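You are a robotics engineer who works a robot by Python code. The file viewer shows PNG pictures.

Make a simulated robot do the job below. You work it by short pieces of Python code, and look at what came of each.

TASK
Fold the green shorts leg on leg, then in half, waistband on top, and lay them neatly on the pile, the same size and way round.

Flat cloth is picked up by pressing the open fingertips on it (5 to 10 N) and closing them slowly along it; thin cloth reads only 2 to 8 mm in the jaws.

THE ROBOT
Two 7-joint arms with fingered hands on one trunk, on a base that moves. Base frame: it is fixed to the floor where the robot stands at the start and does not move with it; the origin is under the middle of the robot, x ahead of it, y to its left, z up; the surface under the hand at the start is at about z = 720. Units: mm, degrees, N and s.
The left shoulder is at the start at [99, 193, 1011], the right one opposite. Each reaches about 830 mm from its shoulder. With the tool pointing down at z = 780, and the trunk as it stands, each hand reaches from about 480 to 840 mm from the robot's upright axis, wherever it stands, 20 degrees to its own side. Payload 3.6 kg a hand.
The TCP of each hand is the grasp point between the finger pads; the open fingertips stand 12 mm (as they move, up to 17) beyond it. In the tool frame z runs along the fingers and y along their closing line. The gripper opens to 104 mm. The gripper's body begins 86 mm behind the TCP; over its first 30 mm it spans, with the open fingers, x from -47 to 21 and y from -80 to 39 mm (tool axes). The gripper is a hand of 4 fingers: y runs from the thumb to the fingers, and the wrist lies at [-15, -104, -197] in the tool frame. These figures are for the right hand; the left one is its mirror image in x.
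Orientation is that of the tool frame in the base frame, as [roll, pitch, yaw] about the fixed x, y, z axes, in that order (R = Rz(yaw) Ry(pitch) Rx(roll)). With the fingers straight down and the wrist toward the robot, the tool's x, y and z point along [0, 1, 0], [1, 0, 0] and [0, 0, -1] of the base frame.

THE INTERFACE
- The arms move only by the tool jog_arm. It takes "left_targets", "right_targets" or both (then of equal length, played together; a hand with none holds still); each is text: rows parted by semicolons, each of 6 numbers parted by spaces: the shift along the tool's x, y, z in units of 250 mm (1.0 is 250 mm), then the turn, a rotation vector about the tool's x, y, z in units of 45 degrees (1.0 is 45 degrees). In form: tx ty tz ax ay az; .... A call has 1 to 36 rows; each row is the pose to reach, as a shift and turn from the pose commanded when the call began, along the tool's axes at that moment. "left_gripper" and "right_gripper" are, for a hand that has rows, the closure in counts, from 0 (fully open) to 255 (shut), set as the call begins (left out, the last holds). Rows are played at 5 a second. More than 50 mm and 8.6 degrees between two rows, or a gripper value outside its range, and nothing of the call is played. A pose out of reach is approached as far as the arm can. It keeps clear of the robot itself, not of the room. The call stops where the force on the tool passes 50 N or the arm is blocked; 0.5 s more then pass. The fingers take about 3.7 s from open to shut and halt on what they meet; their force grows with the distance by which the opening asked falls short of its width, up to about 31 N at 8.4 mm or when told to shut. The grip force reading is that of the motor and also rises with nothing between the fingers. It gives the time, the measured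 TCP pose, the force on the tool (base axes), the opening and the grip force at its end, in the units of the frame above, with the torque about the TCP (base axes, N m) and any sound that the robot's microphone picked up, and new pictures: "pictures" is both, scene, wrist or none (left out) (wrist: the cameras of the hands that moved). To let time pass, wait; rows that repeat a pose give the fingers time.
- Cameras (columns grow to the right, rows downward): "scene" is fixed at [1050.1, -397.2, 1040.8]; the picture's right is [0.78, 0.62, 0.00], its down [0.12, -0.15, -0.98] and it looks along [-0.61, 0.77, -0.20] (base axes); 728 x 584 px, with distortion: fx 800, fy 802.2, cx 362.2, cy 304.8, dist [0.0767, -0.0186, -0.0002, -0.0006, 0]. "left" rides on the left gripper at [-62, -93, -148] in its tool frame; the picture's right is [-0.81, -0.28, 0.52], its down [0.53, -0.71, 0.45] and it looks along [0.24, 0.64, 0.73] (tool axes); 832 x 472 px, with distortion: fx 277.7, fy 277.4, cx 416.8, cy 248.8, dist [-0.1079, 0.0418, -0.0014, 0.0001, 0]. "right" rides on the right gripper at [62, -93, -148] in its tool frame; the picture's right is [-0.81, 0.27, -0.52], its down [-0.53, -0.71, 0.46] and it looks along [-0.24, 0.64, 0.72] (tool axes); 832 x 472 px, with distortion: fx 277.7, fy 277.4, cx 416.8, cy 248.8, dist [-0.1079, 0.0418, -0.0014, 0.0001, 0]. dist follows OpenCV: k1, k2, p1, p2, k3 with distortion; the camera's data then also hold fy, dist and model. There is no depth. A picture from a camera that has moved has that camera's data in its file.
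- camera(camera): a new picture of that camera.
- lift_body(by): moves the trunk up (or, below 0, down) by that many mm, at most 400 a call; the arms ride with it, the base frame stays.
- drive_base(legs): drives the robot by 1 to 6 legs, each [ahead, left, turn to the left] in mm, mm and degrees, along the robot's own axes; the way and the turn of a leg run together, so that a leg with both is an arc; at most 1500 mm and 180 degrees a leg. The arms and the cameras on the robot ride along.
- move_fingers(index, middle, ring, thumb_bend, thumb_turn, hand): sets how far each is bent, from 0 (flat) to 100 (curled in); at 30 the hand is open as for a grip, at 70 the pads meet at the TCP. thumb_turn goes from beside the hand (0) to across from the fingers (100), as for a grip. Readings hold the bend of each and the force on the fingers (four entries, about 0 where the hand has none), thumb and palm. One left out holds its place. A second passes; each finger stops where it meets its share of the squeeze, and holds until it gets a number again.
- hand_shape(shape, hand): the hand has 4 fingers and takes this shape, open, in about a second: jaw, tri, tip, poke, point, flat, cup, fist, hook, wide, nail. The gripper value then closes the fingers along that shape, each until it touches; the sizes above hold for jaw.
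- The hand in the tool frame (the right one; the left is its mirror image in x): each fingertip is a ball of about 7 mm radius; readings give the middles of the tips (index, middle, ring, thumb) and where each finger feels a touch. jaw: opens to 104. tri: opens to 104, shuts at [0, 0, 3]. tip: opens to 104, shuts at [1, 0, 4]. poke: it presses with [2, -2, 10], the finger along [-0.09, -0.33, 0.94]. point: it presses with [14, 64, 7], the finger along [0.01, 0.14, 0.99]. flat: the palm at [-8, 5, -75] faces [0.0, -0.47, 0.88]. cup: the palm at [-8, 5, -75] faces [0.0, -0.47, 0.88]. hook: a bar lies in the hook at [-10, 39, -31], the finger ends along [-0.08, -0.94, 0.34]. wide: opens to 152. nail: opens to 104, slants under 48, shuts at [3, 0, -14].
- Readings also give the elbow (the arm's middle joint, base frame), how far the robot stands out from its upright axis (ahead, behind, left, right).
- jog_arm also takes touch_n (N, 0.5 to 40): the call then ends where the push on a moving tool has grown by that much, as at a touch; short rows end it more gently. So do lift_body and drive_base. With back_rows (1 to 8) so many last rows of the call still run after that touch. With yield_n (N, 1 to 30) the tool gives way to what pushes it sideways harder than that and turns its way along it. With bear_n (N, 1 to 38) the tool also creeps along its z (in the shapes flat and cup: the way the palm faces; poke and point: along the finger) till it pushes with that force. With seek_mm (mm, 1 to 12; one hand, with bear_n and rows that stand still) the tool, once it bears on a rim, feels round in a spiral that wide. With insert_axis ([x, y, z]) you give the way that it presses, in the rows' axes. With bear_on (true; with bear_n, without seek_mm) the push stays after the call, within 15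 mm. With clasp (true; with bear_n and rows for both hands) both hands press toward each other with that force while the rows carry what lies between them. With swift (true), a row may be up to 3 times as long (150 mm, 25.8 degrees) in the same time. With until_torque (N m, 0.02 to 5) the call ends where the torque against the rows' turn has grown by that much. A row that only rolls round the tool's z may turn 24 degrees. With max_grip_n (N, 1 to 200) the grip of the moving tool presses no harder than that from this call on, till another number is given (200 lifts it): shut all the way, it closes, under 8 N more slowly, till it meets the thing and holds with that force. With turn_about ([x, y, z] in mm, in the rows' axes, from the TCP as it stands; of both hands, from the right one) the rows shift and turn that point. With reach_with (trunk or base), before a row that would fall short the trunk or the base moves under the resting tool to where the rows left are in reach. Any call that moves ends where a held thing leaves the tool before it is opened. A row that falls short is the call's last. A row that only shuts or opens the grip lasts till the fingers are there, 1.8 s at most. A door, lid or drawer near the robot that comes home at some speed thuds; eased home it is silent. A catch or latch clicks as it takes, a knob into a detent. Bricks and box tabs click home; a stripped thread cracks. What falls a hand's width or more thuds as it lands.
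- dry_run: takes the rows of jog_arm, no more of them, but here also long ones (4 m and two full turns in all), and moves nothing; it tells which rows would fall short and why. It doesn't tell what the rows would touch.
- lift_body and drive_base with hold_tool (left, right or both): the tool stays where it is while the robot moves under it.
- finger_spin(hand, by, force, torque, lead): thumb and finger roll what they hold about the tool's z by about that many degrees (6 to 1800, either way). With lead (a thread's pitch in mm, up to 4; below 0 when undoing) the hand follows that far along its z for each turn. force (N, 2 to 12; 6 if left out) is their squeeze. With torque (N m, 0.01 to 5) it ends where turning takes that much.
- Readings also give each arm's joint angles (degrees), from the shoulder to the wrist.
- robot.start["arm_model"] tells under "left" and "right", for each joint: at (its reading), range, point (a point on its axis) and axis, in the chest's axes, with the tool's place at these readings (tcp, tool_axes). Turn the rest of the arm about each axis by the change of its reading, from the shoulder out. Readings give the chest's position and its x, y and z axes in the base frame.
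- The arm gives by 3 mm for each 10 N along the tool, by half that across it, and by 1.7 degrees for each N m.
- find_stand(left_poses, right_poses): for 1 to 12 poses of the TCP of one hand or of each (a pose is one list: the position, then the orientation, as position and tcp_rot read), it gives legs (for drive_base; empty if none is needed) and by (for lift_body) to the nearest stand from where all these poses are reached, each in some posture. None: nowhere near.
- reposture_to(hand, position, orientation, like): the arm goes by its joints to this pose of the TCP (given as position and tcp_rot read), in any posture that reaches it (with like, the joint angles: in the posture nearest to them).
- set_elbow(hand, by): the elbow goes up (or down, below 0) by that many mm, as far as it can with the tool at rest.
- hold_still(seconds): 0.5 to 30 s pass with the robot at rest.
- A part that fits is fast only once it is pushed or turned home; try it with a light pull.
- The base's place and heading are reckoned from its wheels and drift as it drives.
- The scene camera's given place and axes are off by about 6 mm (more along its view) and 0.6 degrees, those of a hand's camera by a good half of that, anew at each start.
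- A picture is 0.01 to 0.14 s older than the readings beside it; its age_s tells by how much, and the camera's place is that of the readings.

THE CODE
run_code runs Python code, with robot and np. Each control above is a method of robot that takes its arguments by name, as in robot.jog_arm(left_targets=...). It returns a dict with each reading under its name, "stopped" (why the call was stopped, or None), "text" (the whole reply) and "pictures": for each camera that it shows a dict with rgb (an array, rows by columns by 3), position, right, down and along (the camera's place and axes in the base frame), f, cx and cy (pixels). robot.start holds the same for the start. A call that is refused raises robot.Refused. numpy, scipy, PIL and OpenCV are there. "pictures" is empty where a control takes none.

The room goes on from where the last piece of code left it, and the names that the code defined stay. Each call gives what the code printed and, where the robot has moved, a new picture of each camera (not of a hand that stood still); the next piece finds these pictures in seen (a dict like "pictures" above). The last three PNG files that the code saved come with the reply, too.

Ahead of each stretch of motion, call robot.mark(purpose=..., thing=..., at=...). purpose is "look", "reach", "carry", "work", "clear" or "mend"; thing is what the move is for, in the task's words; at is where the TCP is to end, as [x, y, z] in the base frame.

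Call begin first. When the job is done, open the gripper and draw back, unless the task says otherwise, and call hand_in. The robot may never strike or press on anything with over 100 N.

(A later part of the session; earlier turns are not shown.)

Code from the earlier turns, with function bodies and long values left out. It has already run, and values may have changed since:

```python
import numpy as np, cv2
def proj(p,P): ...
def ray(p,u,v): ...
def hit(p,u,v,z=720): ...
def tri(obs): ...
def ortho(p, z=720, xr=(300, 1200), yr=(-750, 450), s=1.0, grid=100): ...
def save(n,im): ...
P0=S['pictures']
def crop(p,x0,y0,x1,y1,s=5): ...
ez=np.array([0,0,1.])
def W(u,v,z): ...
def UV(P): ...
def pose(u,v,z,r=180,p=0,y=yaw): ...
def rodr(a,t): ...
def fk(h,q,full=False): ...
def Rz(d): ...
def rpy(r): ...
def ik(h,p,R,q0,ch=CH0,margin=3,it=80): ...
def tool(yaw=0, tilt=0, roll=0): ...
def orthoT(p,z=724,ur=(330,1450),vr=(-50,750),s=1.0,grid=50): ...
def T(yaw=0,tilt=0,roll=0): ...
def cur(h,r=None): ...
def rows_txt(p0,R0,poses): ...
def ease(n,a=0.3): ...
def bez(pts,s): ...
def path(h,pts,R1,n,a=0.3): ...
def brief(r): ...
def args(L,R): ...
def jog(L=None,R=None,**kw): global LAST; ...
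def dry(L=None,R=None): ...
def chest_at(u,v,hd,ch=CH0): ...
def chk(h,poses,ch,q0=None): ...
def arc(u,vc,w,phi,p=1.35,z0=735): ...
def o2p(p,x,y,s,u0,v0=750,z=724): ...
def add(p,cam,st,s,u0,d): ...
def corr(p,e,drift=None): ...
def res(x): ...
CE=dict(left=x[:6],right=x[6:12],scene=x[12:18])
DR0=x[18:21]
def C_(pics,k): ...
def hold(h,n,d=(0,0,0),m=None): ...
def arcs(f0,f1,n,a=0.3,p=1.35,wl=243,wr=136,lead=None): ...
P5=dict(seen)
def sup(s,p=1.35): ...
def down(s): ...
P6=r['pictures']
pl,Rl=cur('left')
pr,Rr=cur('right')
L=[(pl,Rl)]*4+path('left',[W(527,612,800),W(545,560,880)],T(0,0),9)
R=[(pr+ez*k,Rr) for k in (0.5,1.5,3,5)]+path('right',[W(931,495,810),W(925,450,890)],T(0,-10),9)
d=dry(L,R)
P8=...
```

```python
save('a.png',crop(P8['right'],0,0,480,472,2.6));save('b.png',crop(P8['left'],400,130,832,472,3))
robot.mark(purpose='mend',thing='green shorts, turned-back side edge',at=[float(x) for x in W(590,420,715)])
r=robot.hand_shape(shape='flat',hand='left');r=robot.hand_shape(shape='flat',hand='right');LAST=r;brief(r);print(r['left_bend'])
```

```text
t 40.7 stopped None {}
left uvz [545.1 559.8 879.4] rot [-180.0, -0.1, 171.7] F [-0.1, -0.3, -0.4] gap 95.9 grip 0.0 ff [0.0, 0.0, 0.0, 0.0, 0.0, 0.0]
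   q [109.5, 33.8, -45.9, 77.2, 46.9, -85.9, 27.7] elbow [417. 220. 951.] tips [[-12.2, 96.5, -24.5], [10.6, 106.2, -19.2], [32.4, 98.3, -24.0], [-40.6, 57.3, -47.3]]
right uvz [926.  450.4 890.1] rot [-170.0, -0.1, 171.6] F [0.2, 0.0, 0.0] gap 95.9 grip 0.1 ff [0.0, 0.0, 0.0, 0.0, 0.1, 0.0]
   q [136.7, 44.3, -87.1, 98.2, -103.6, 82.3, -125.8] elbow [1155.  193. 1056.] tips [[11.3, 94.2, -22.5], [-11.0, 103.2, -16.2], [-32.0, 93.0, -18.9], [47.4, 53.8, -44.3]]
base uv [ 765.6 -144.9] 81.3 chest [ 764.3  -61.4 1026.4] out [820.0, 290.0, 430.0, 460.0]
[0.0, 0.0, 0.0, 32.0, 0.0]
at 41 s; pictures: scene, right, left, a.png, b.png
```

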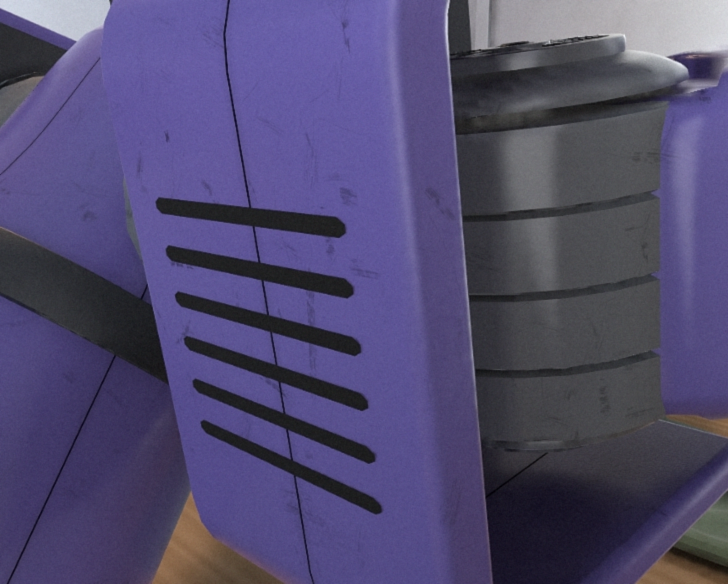

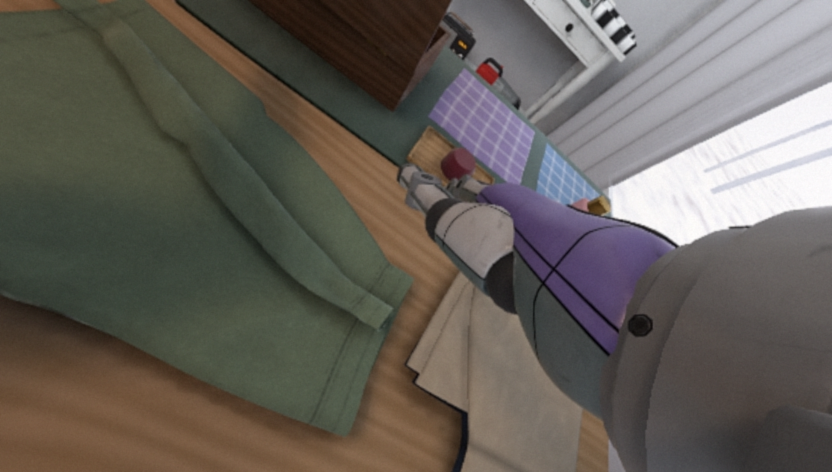

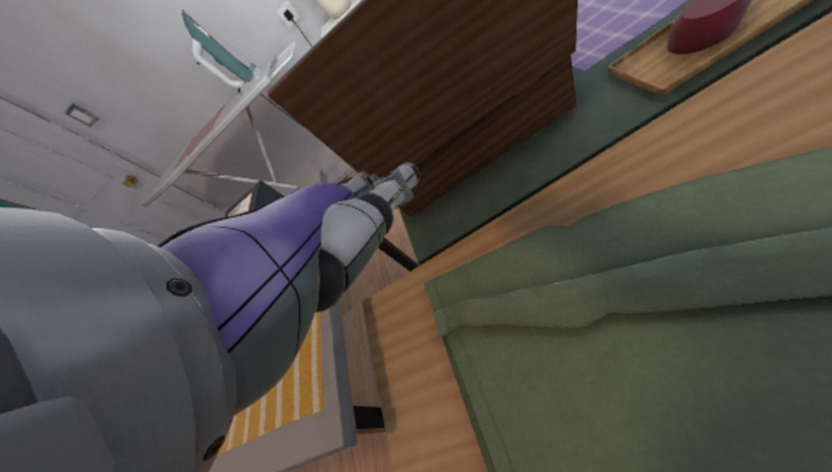

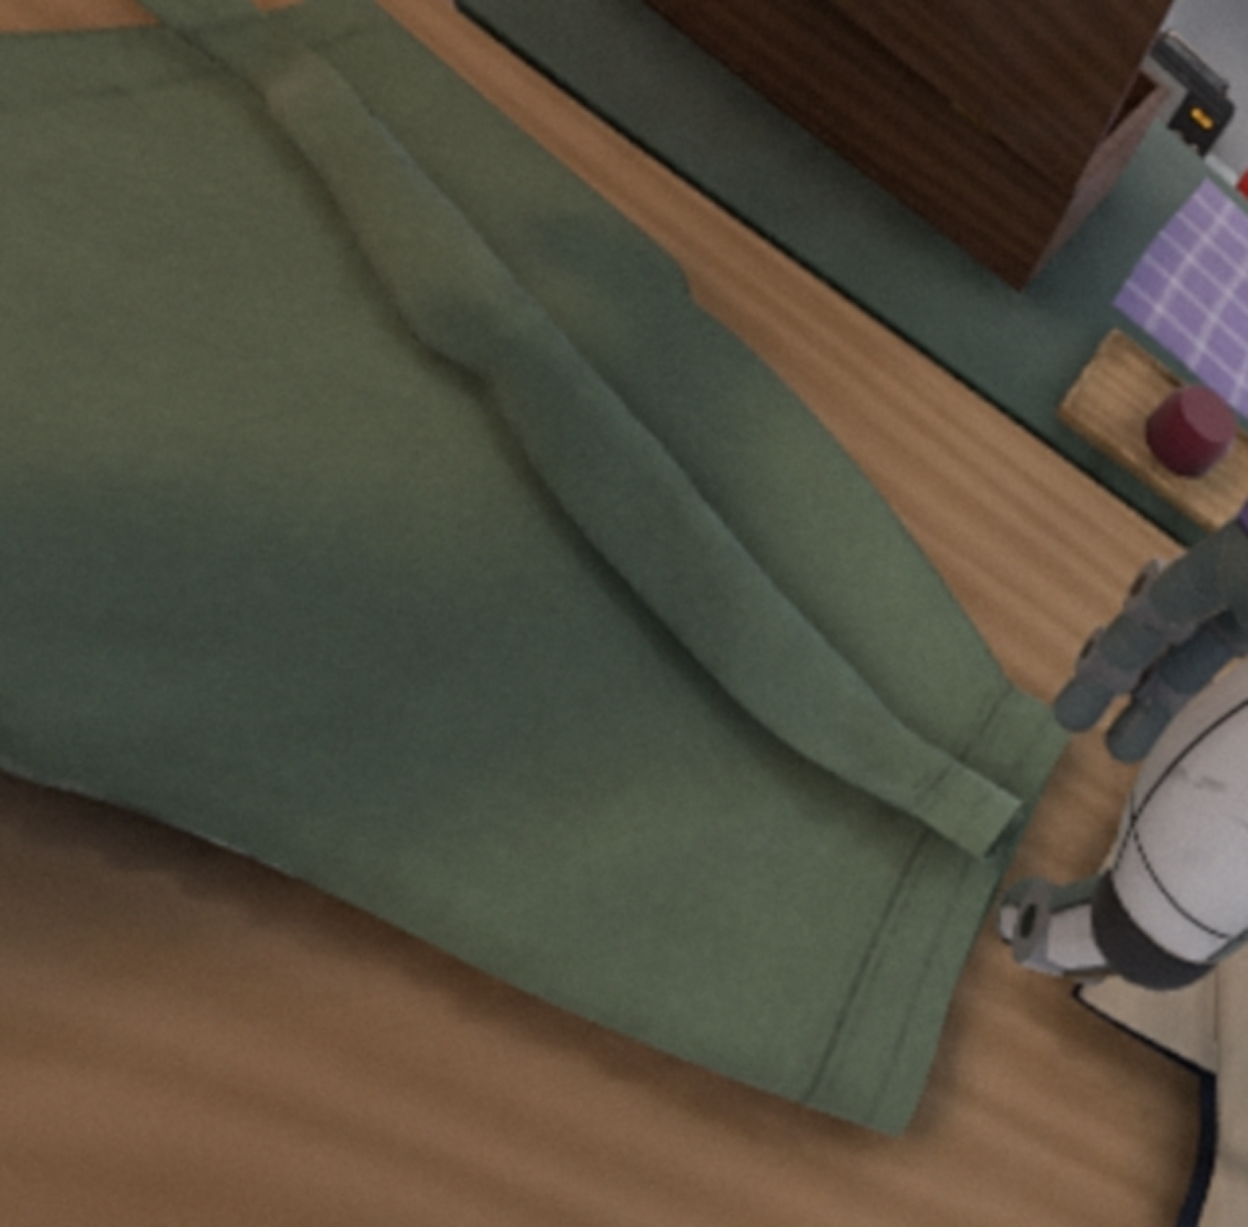

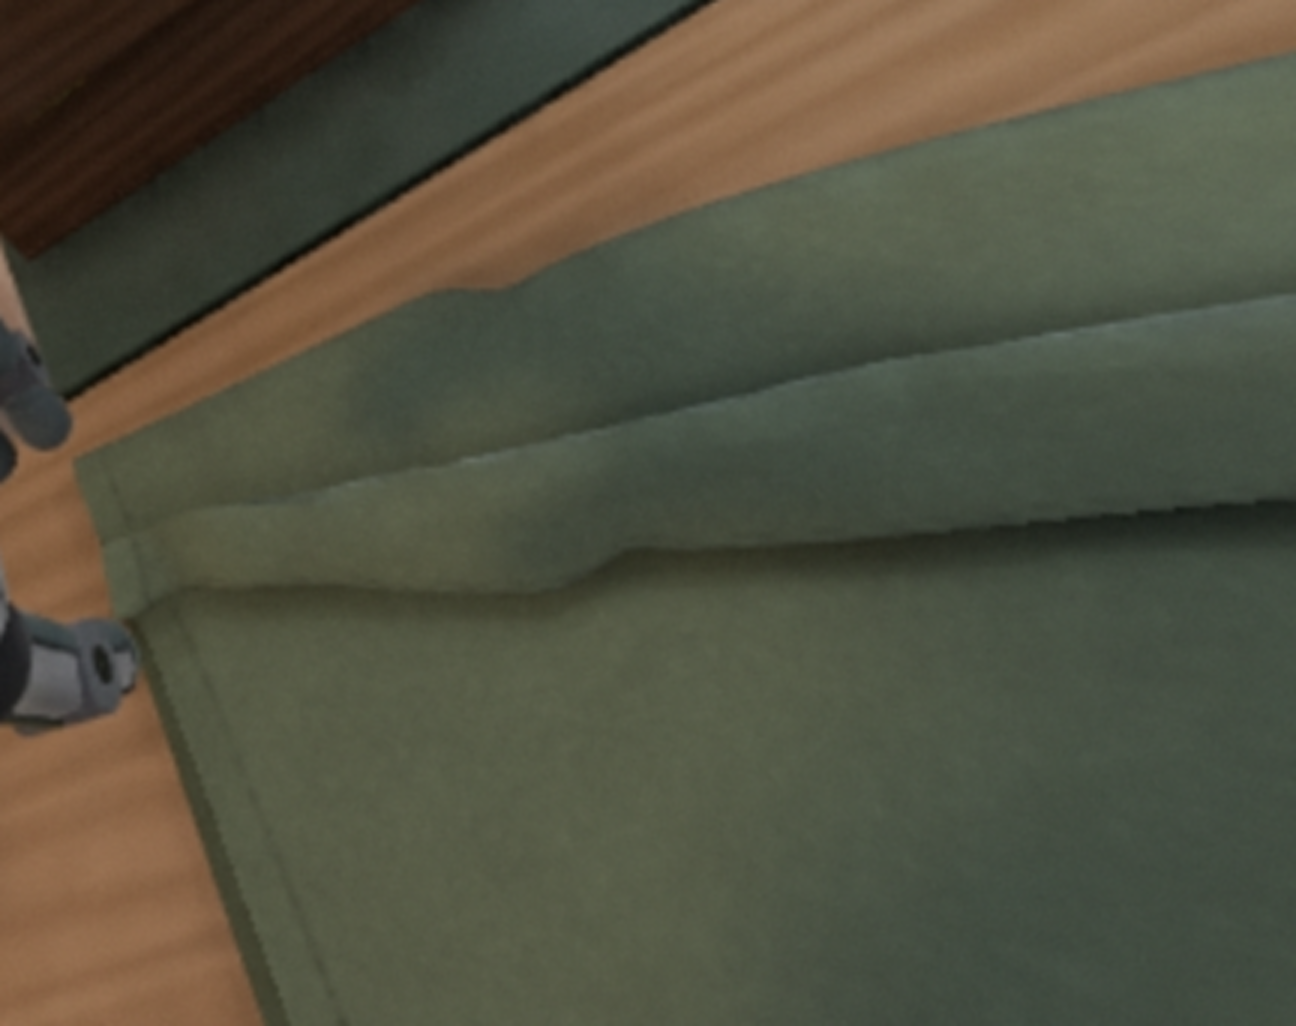

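```python
P9=dict(seen)
l,rr=C_(P8,'left'),C_(P8,'right')
for a,b in (((609,312.7),(187.7,144.2)),((581.7,327.3),(163.5,132.7))):
    X,e=tri([(l,*a),(rr,*b)]);print(UV(X).round(1),np.round(e,1))
tipL=np.array([10.6,106.2,-19.2]);tipR=np.array([-10.8,106.0,-19.0])
def at_tip(t,u,v,zb,R): return (W(u,v,zb+7)-R@t,R)
RL=T(-15,0);RR=T(-10,0)
gl=at_tip(tipL,590,520,738,RL);gr=at_tip(tipR,832,432,738,RR)
L=path('left',[gl[0]+ez*60,gl[0]],RL,9);R=path('right',[gr[0]+ez*60,gr[0]],RR,9)
d=dry(L+[at_tip(tipL,625,660,727,RL)],R+[at_tip(tipR,860,590,727,RR)])
if 'every row' in d['text']:
    robot.mark(purpose='mend',thing='green shorts, turned-back side edge',at=[float(x) for x in gl[0]-12*ez])
    r=jog(L,R)
    r=jog(hold('left',6,-18*ez),hold('right',6,-18*ez),touch_n=2)
    for h in ('left','right'):
        p,R_=cur(h);print(h,[UV(p+R_@np.array(t)).round(1) for t in LAST[h+'_fingertips']])
```

```text
[662.3 531.6 728.8] [2. 2.]
[634.5 531.4 723.5] [0.8 0.8]
every row is in reach
left fingertips at the last pose, as now bent (base frame): [[731.0, 544.0, 740.0], [715.0, 562.0, 734.0], [691.0, 564.0, 739.0], [743.0, 497.0, 762.0]]
right fingertips at the last pose, as now bent (base frame): [[912.0, 453.0, 738.0], [936.0, 455.0, 731.0], [953.0, 439.0, 734.0], [866.0, 425.0, 761.0]]
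t 42.9 stopped None {"left joints allow a turn about the tool's z of": [190.0, -140.0], "right joints allow a turn about the tool's z of": [270.0, -70.0]}
left uvz [572.7 415.5 725.4] rot [179.8, 0.0, 156.9] F [0.0, -0.2, -0.1] gap 95.9 grip 0.1 ff [0.1, 0.0, 0.0, 0.1, 0.0, 0.0]
   q [78.9, 52.7, -46.8, 114.0, 45.0, -70.8, 35.0] elbow [337. 108. 875.] tips [[-12.2, 96.5, -24.5], [10.6, 106.2, -19.2], [32.4, 98.3, -24.0], [-40.4, 55.4, -46.8]]
right uvz [803.1 329.4 725.7] rot [-179.7, -0.1, 161.9] F [0.1, 0.0, 0.2] gap 0.0 grip 0.1 ff [0.1, 0.0, 0.1, 0.0, 0.1, 0.0]
   q [120.5, 29.1, -102.3, 125.7, -138.8, 93.0, -70.3] elbow [1085.  236.  976.] tips [[11.9, 96.7, -24.9], [-10.6, 105.9, -18.3], [-33.4, 97.4, -23.9], [41.0, 57.0, -47.5]]
base uv [ 765.6 -144.9] 81.3 chest [ 764.3  -61.5 1027.2] out [680.0, 290.0, 510.0, 380.0]
t 44.9 stopped stopped in row 6 (left hand): the force on the tool changed by as much as was asked; the commanded pose now lies on the row's line, as far along as the tool got {"left joints allow a turn about the tool's z of": [190.0, -140.0], "right joints allow a turn about the tool's z of": [280.0, -70.0], 'stopped in row 6 (left hand)': "the force on the tool changed by as much as was asked; the commanded pose now lies on the row's line, as far along as the tool got"}
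left uvz [573.3 415.2 709.9] rot [179.5, 0.0, 156.9] F [0.3, 0.1, 1.0] gap 95.9 grip 0.0 ff [0.0, 0.0, 0.0, 0.0, 0.0, 0.0]
   q [77.0, 52.4, -47.2, 113.2, 43.0, -68.6, 35.1] elbow [338. 105. 869.] tips [[-12.2, 96.5, -24.5], [11.1, 106.8, -21.0], [32.4, 98.3, -24.0], [-40.4, 55.4, -46.8]]
right uvz [803.4 329.3 710.2] rot [179.9, 0.0, 161.6] F [0.1, 0.2, 0.6] gap 0.0 grip 0.1 ff [0.0, 0.0, 0.1, 0.0, 0.1, 0.0]
   q [118.8, 28.6, -103.9, 124.7, -141.4, 92.5, -69.4] elbow [1083.  236.  967.] tips [[11.9, 96.7, -24.9], [-11.2, 106.2, -20.6], [-33.4, 97.4, -23.9], [41.0, 57.0, -47.5]]
base uv [ 765.6 -144.8] 81.3 chest [ 764.4  -61.7 1027.2] out [680.0, 290.0, 500.0, 380.0]
left [array([609.5, 505.2, 735.2]), array([589.6, 521.1, 731.8]), array([566.8, 518.3, 734.8]), array([626.3, 458.1, 757.2])]
right [array([808.5, 426.6, 735.3]), array([832.9, 431.9, 731. ]), array([853.2, 419.4, 734.3]), array([772.9, 392.5, 757.8])]
at 45 s; pictures: scene, right, left
```

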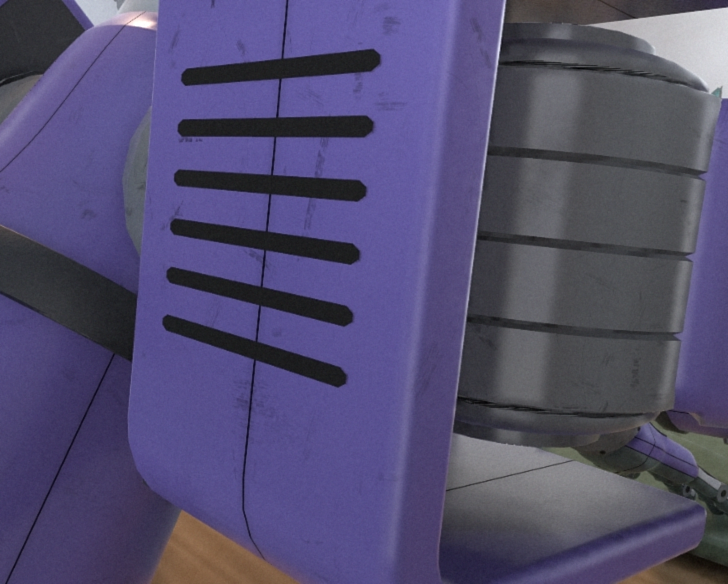

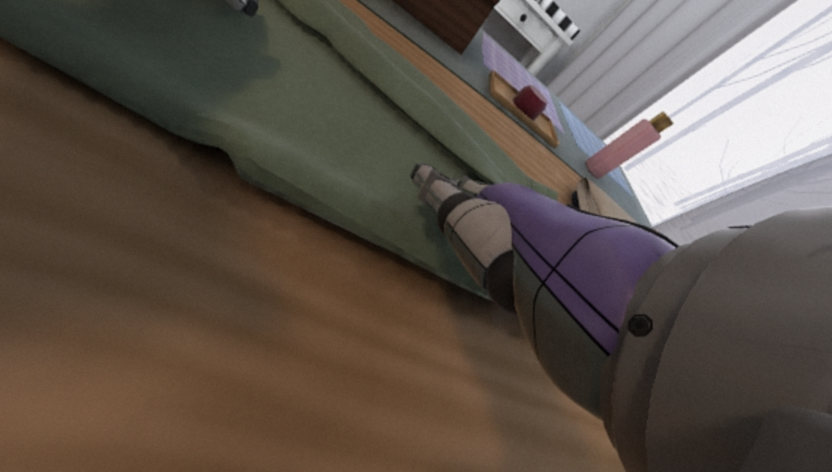

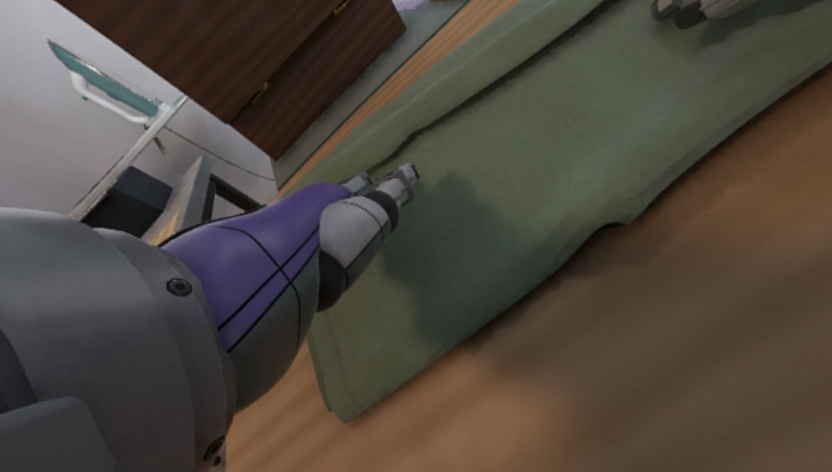

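```python
P10=dict(seen)
pl,Rl=cur('left');pr,Rr=cur('right')
dl=W(30,132,0);dr=W(28,150,0)
e=ease(13,0.2)
L=[(pl+2.2*ez,Rl)]+[(pl+2.2*ez+dl*s,Rl) for s in e];R=[(pr+2.4*ez,Rr)]+[(pr+2.4*ez+dr*s,Rr) for s in e]
robot.mark(purpose='mend',thing='green shorts, turned-back side edge',at=[float(x) for x in L[-1][0]])
r=jog(L,R,pictures='wrist');P11=r['pictures']
save('a.png',orthoT(C_(P11,'left'),z=725,ur=(330,1150),vr=(250,750),s=1.5));save('b.png',orthoT(C_(P11,'right'),z=725,ur=(450,1400),vr=(200,750),s=1.5))
```

```text
t 48.1 stopped None {"left joints allow a turn about the tool's z of": [60.0, -100.0], "right joints allow a turn about the tool's z of": [90.0, -50.0]}
left uvz [603.8 547.1 712. ] rot [179.8, 0.0, 156.9] F [0.0, -0.2, 0.4] gap 95.9 grip 0.1 ff [0.0, 0.1, 0.1, 0.0, 0.0, 0.0]
   q [92.0, 31.3, -49.6, 77.3, 44.6, -65.3, 19.1] elbow [430. 195. 871.] tips [[-12.2, 96.5, -24.5], [11.0, 106.7, -19.8], [32.4, 98.3, -24.0], [-40.4, 55.4, -46.8]]
right uvz [830.9 479.3 712.7] rot [-179.9, 0.0, 161.6] F [0.0, -0.6, 0.1] gap 0.0 grip 0.0 ff [0.0, 0.0, 0.1, 0.1, 0.1, 0.1]
   q [120.8, 27.1, -100.5, 93.8, -134.7, 72.3, -92.0] elbow [1075.  241.  978.] tips [[11.9, 96.7, -24.9], [-11.2, 106.2, -20.6], [-33.4, 97.4, -23.9], [39.8, 57.2, -47.2]]
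base uv [ 765.6 -144.9] 81.3 chest [ 764.3  -61.6 1027.2] out [810.0, 290.0, 420.0, 380.0]
at 48 s; pictures: scene, right, left, a.png, b.png
```

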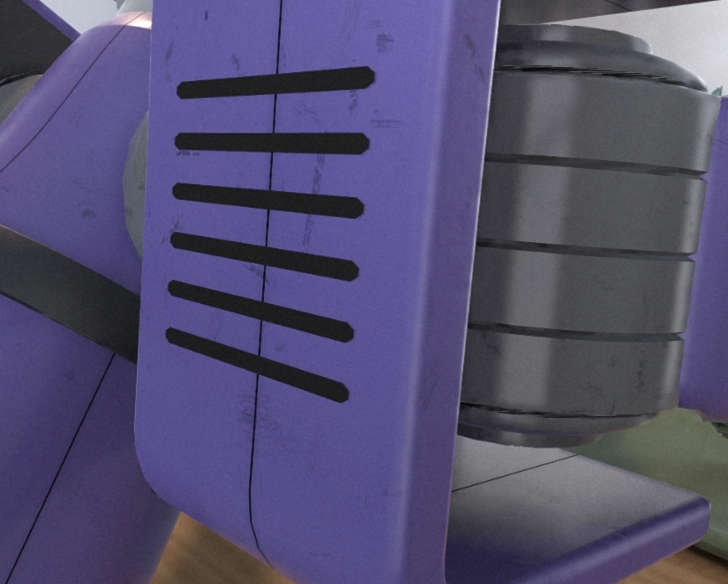

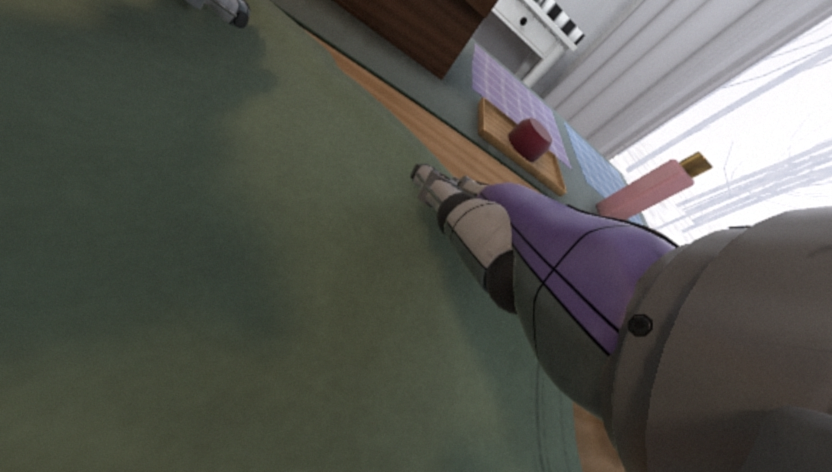

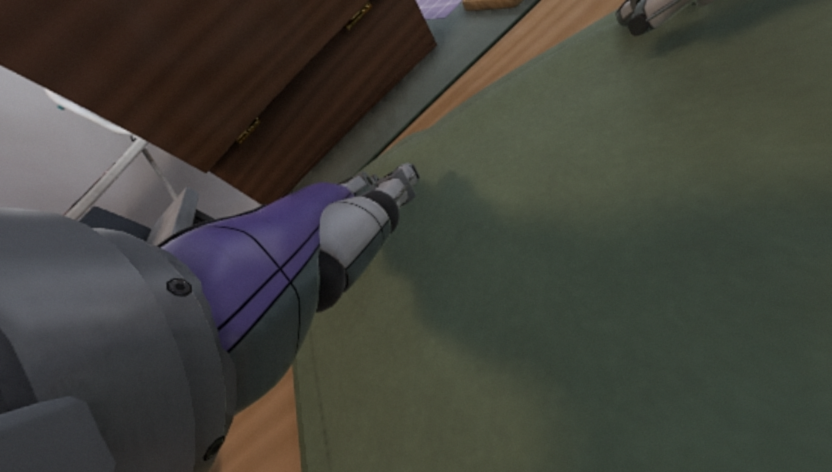

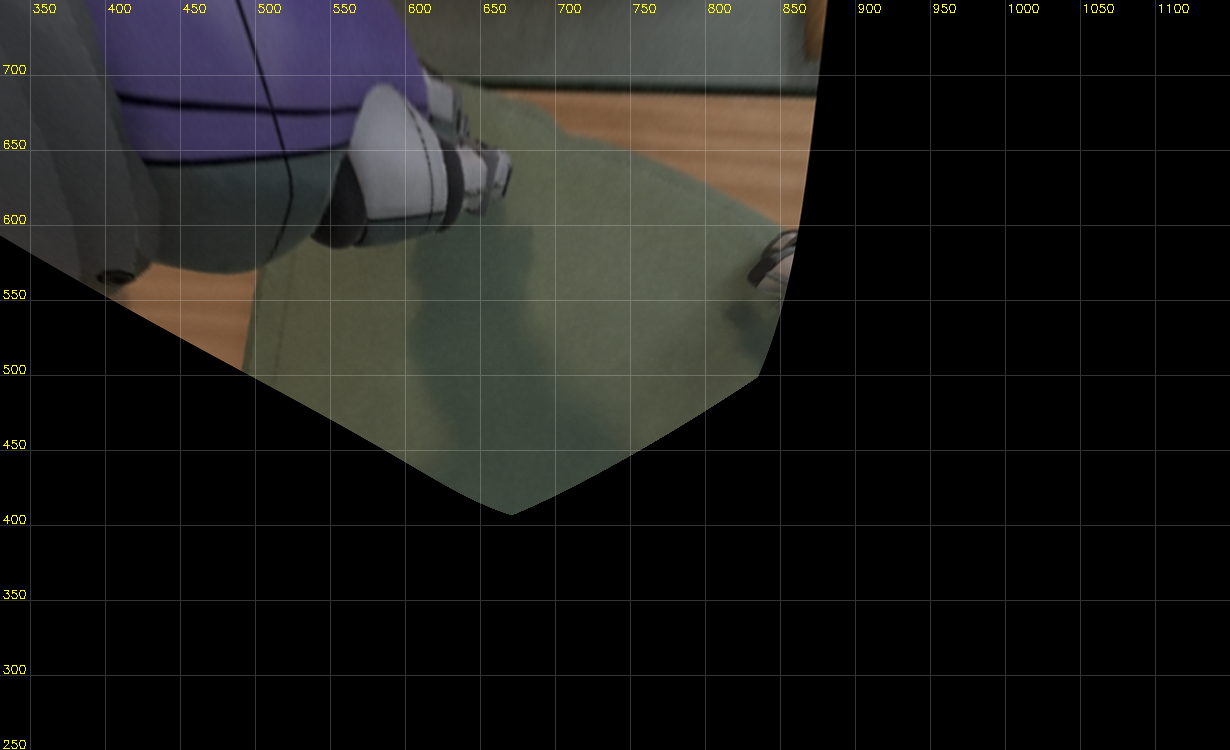

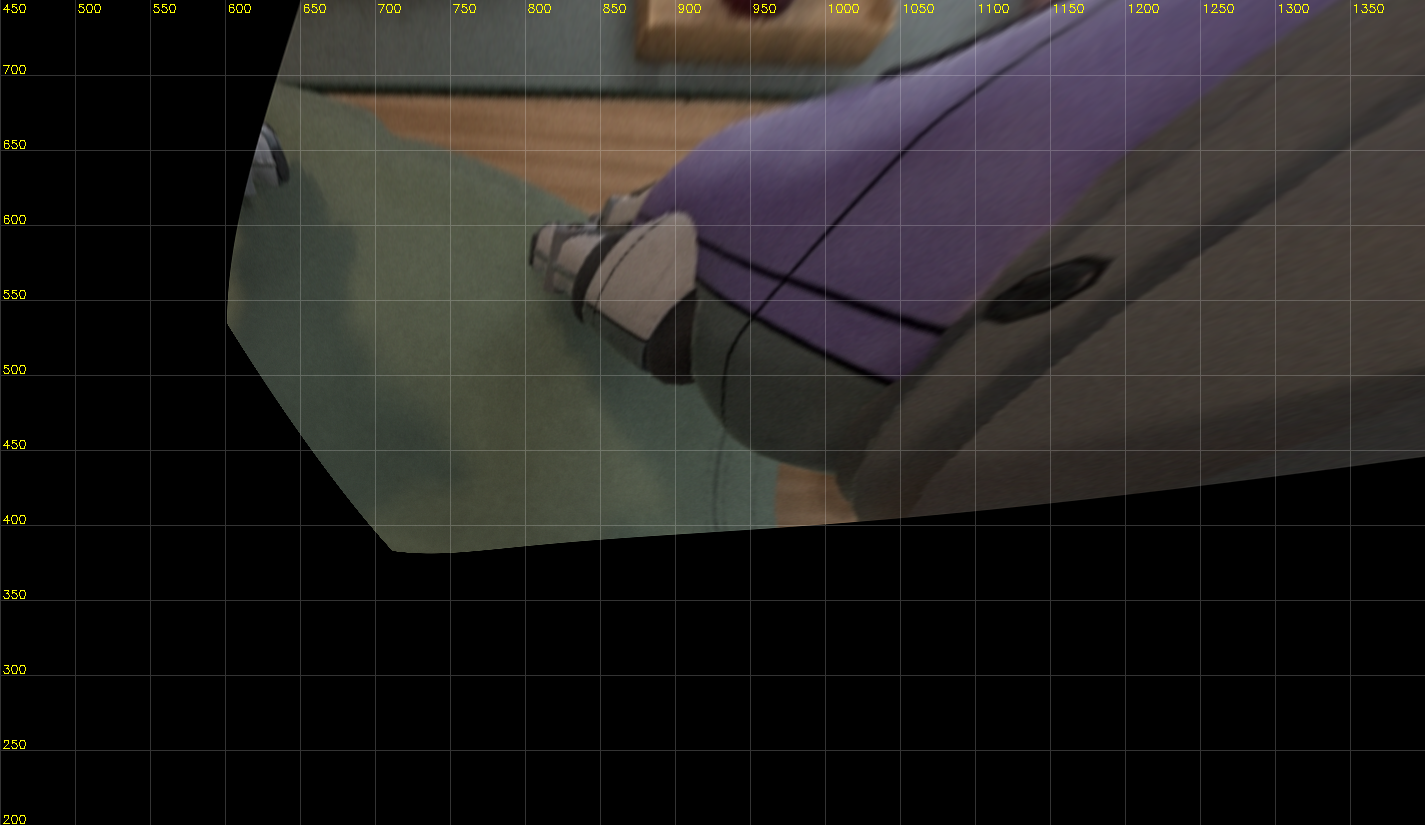

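```python
def enh(im,lo=1,hi=99):
    g=im.astype(np.float32);g=cv2.GaussianBlur(g,(0,0),1.0);a,b=np.percentile(g,lo),np.percentile(g,hi);return np.clip((g-a)/(b-a)*255,0,255).astype(np.uint8)
save('a.png',enh(crop(P11['left'],340,0,680,200,4.5)));save('b.png',enh(crop(P11['right'],230,0,480,200,5)))
save('c.png',np.hstack([enh(crop(P11['left'],250,310,400,472,5)),enh(crop(P11['right'],490,310,640,472,5))]))
```

```text
at 48 s; pictures: a.png, b.png, c.png
```

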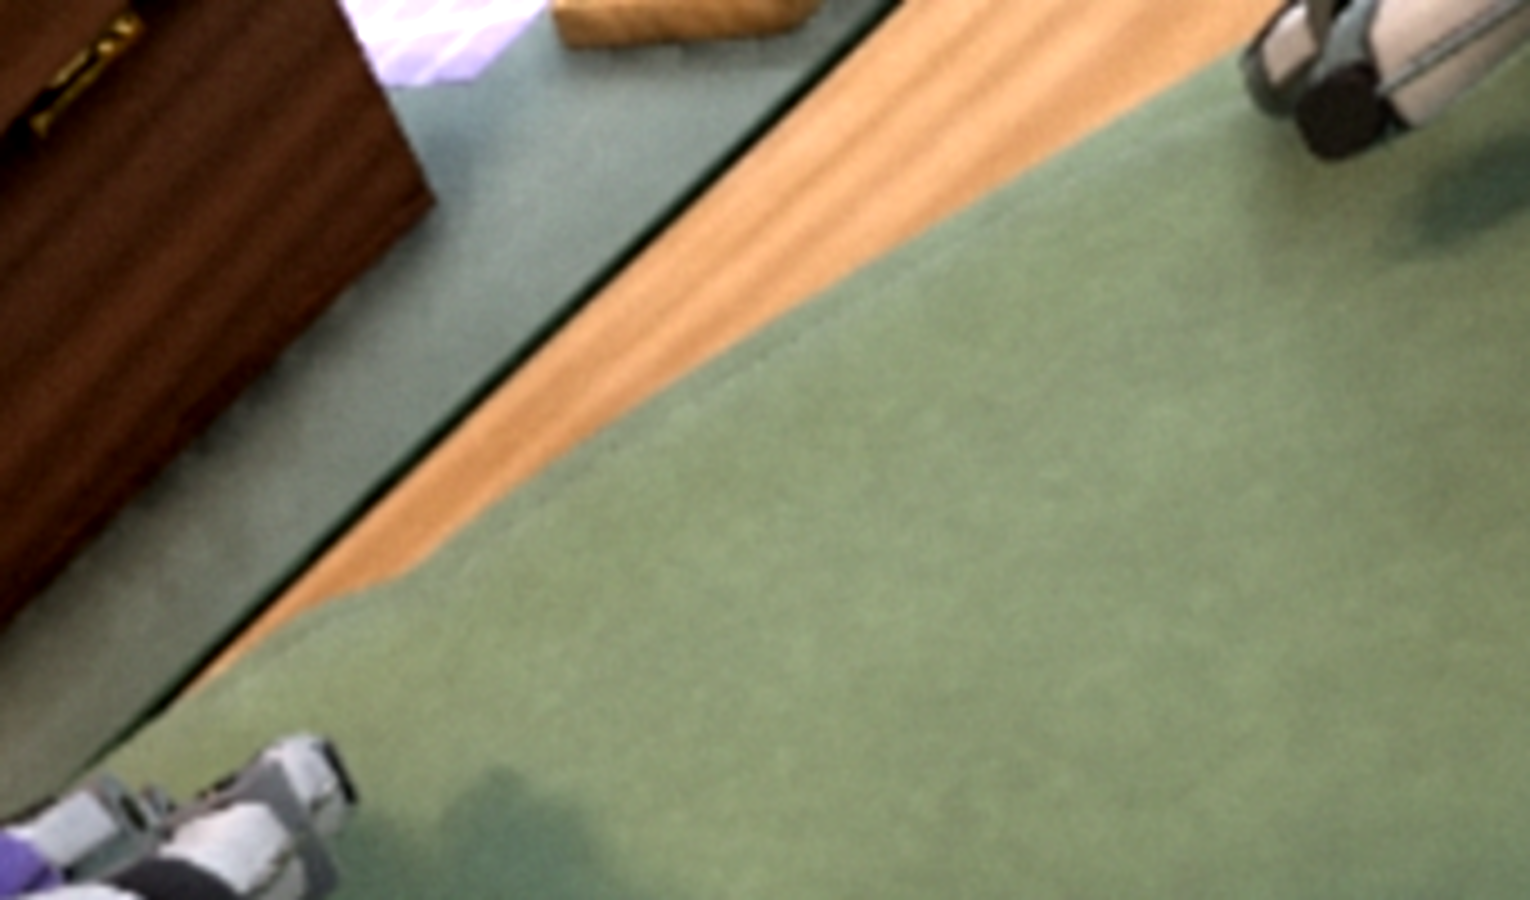

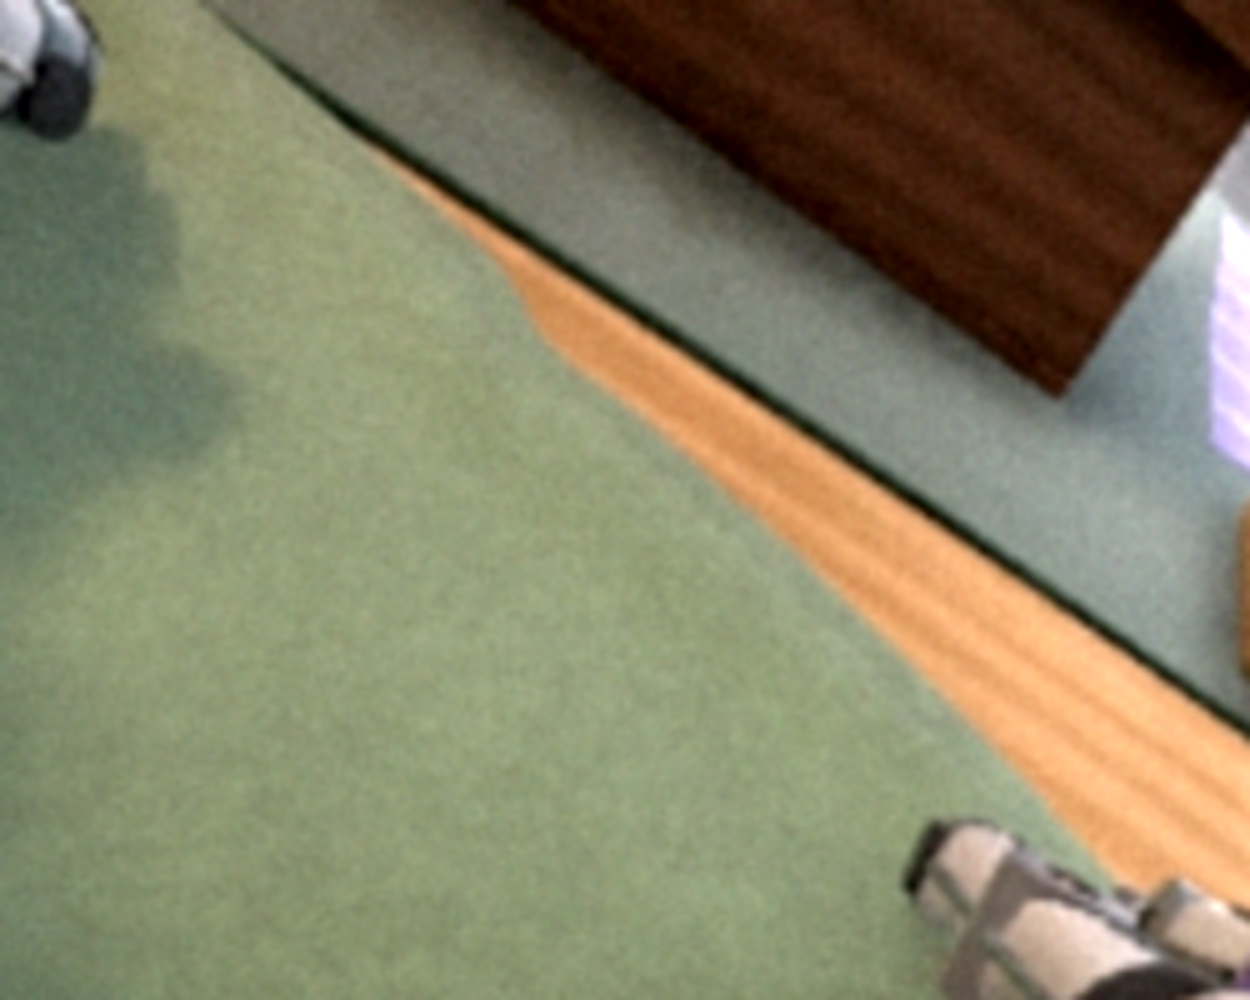

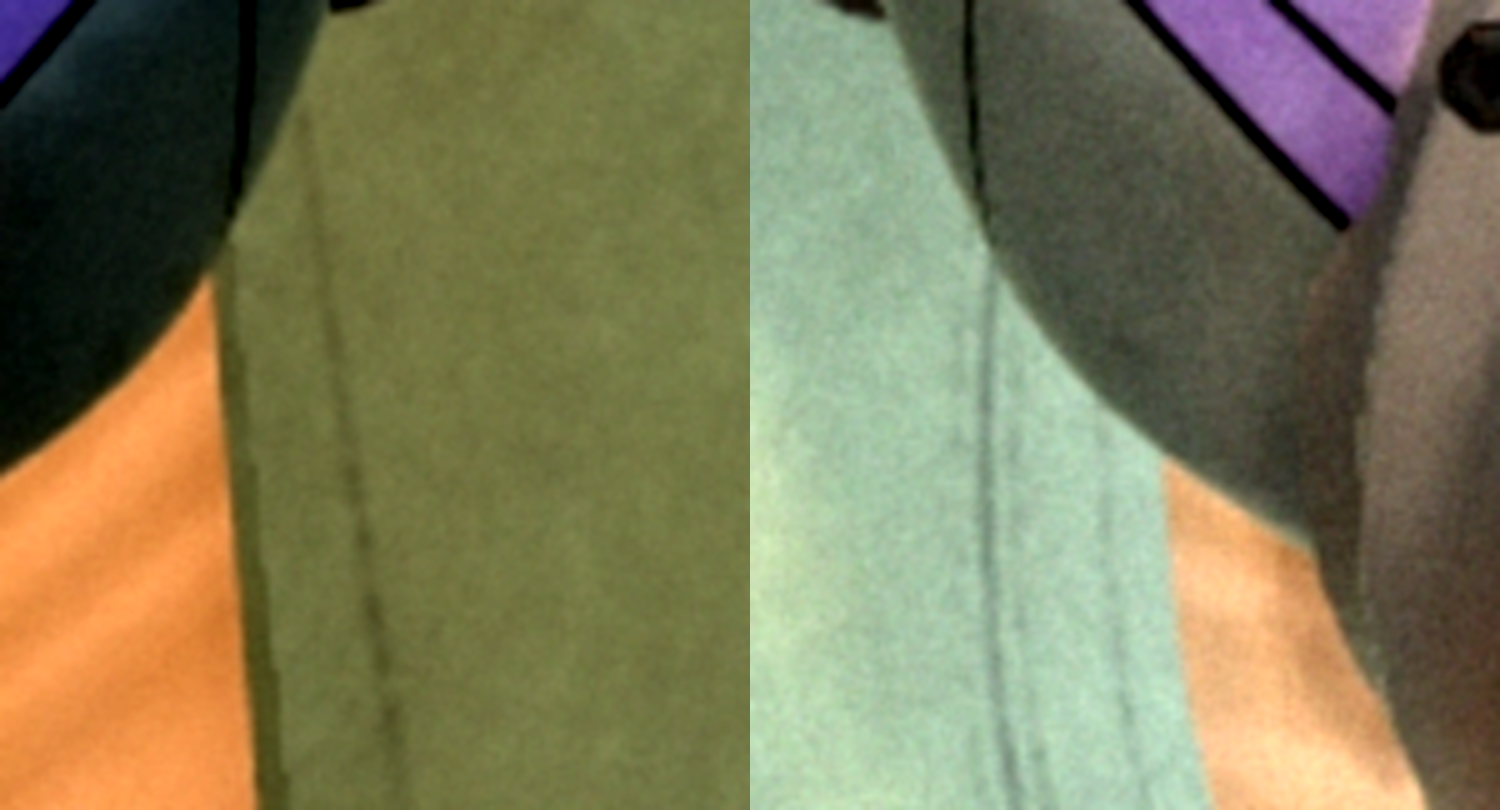

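```python
def C0(k): return corr(P0[k],CE[k],DR0)
kw=dict(z=742,ur=(960,1420),vr=(290,700),s=1.8)
ims=[orthoT(C0('right'),**kw),orthoT(C0('left'),**kw),orthoT(C_(P9,'right'),**kw),orthoT(C_(P5,'right'),**kw)]
save('a.png',np.vstack([np.hstack(ims[:2]),np.hstack(ims[2:])]))
save('b.png',enh(crop(P9['right'],380,240,640,472,5)))
save('c.png',enh(crop(P5['left'],720,0,832,80,10)))
```

```text
at 48 s; pictures: a.png, b.png, c.png
```

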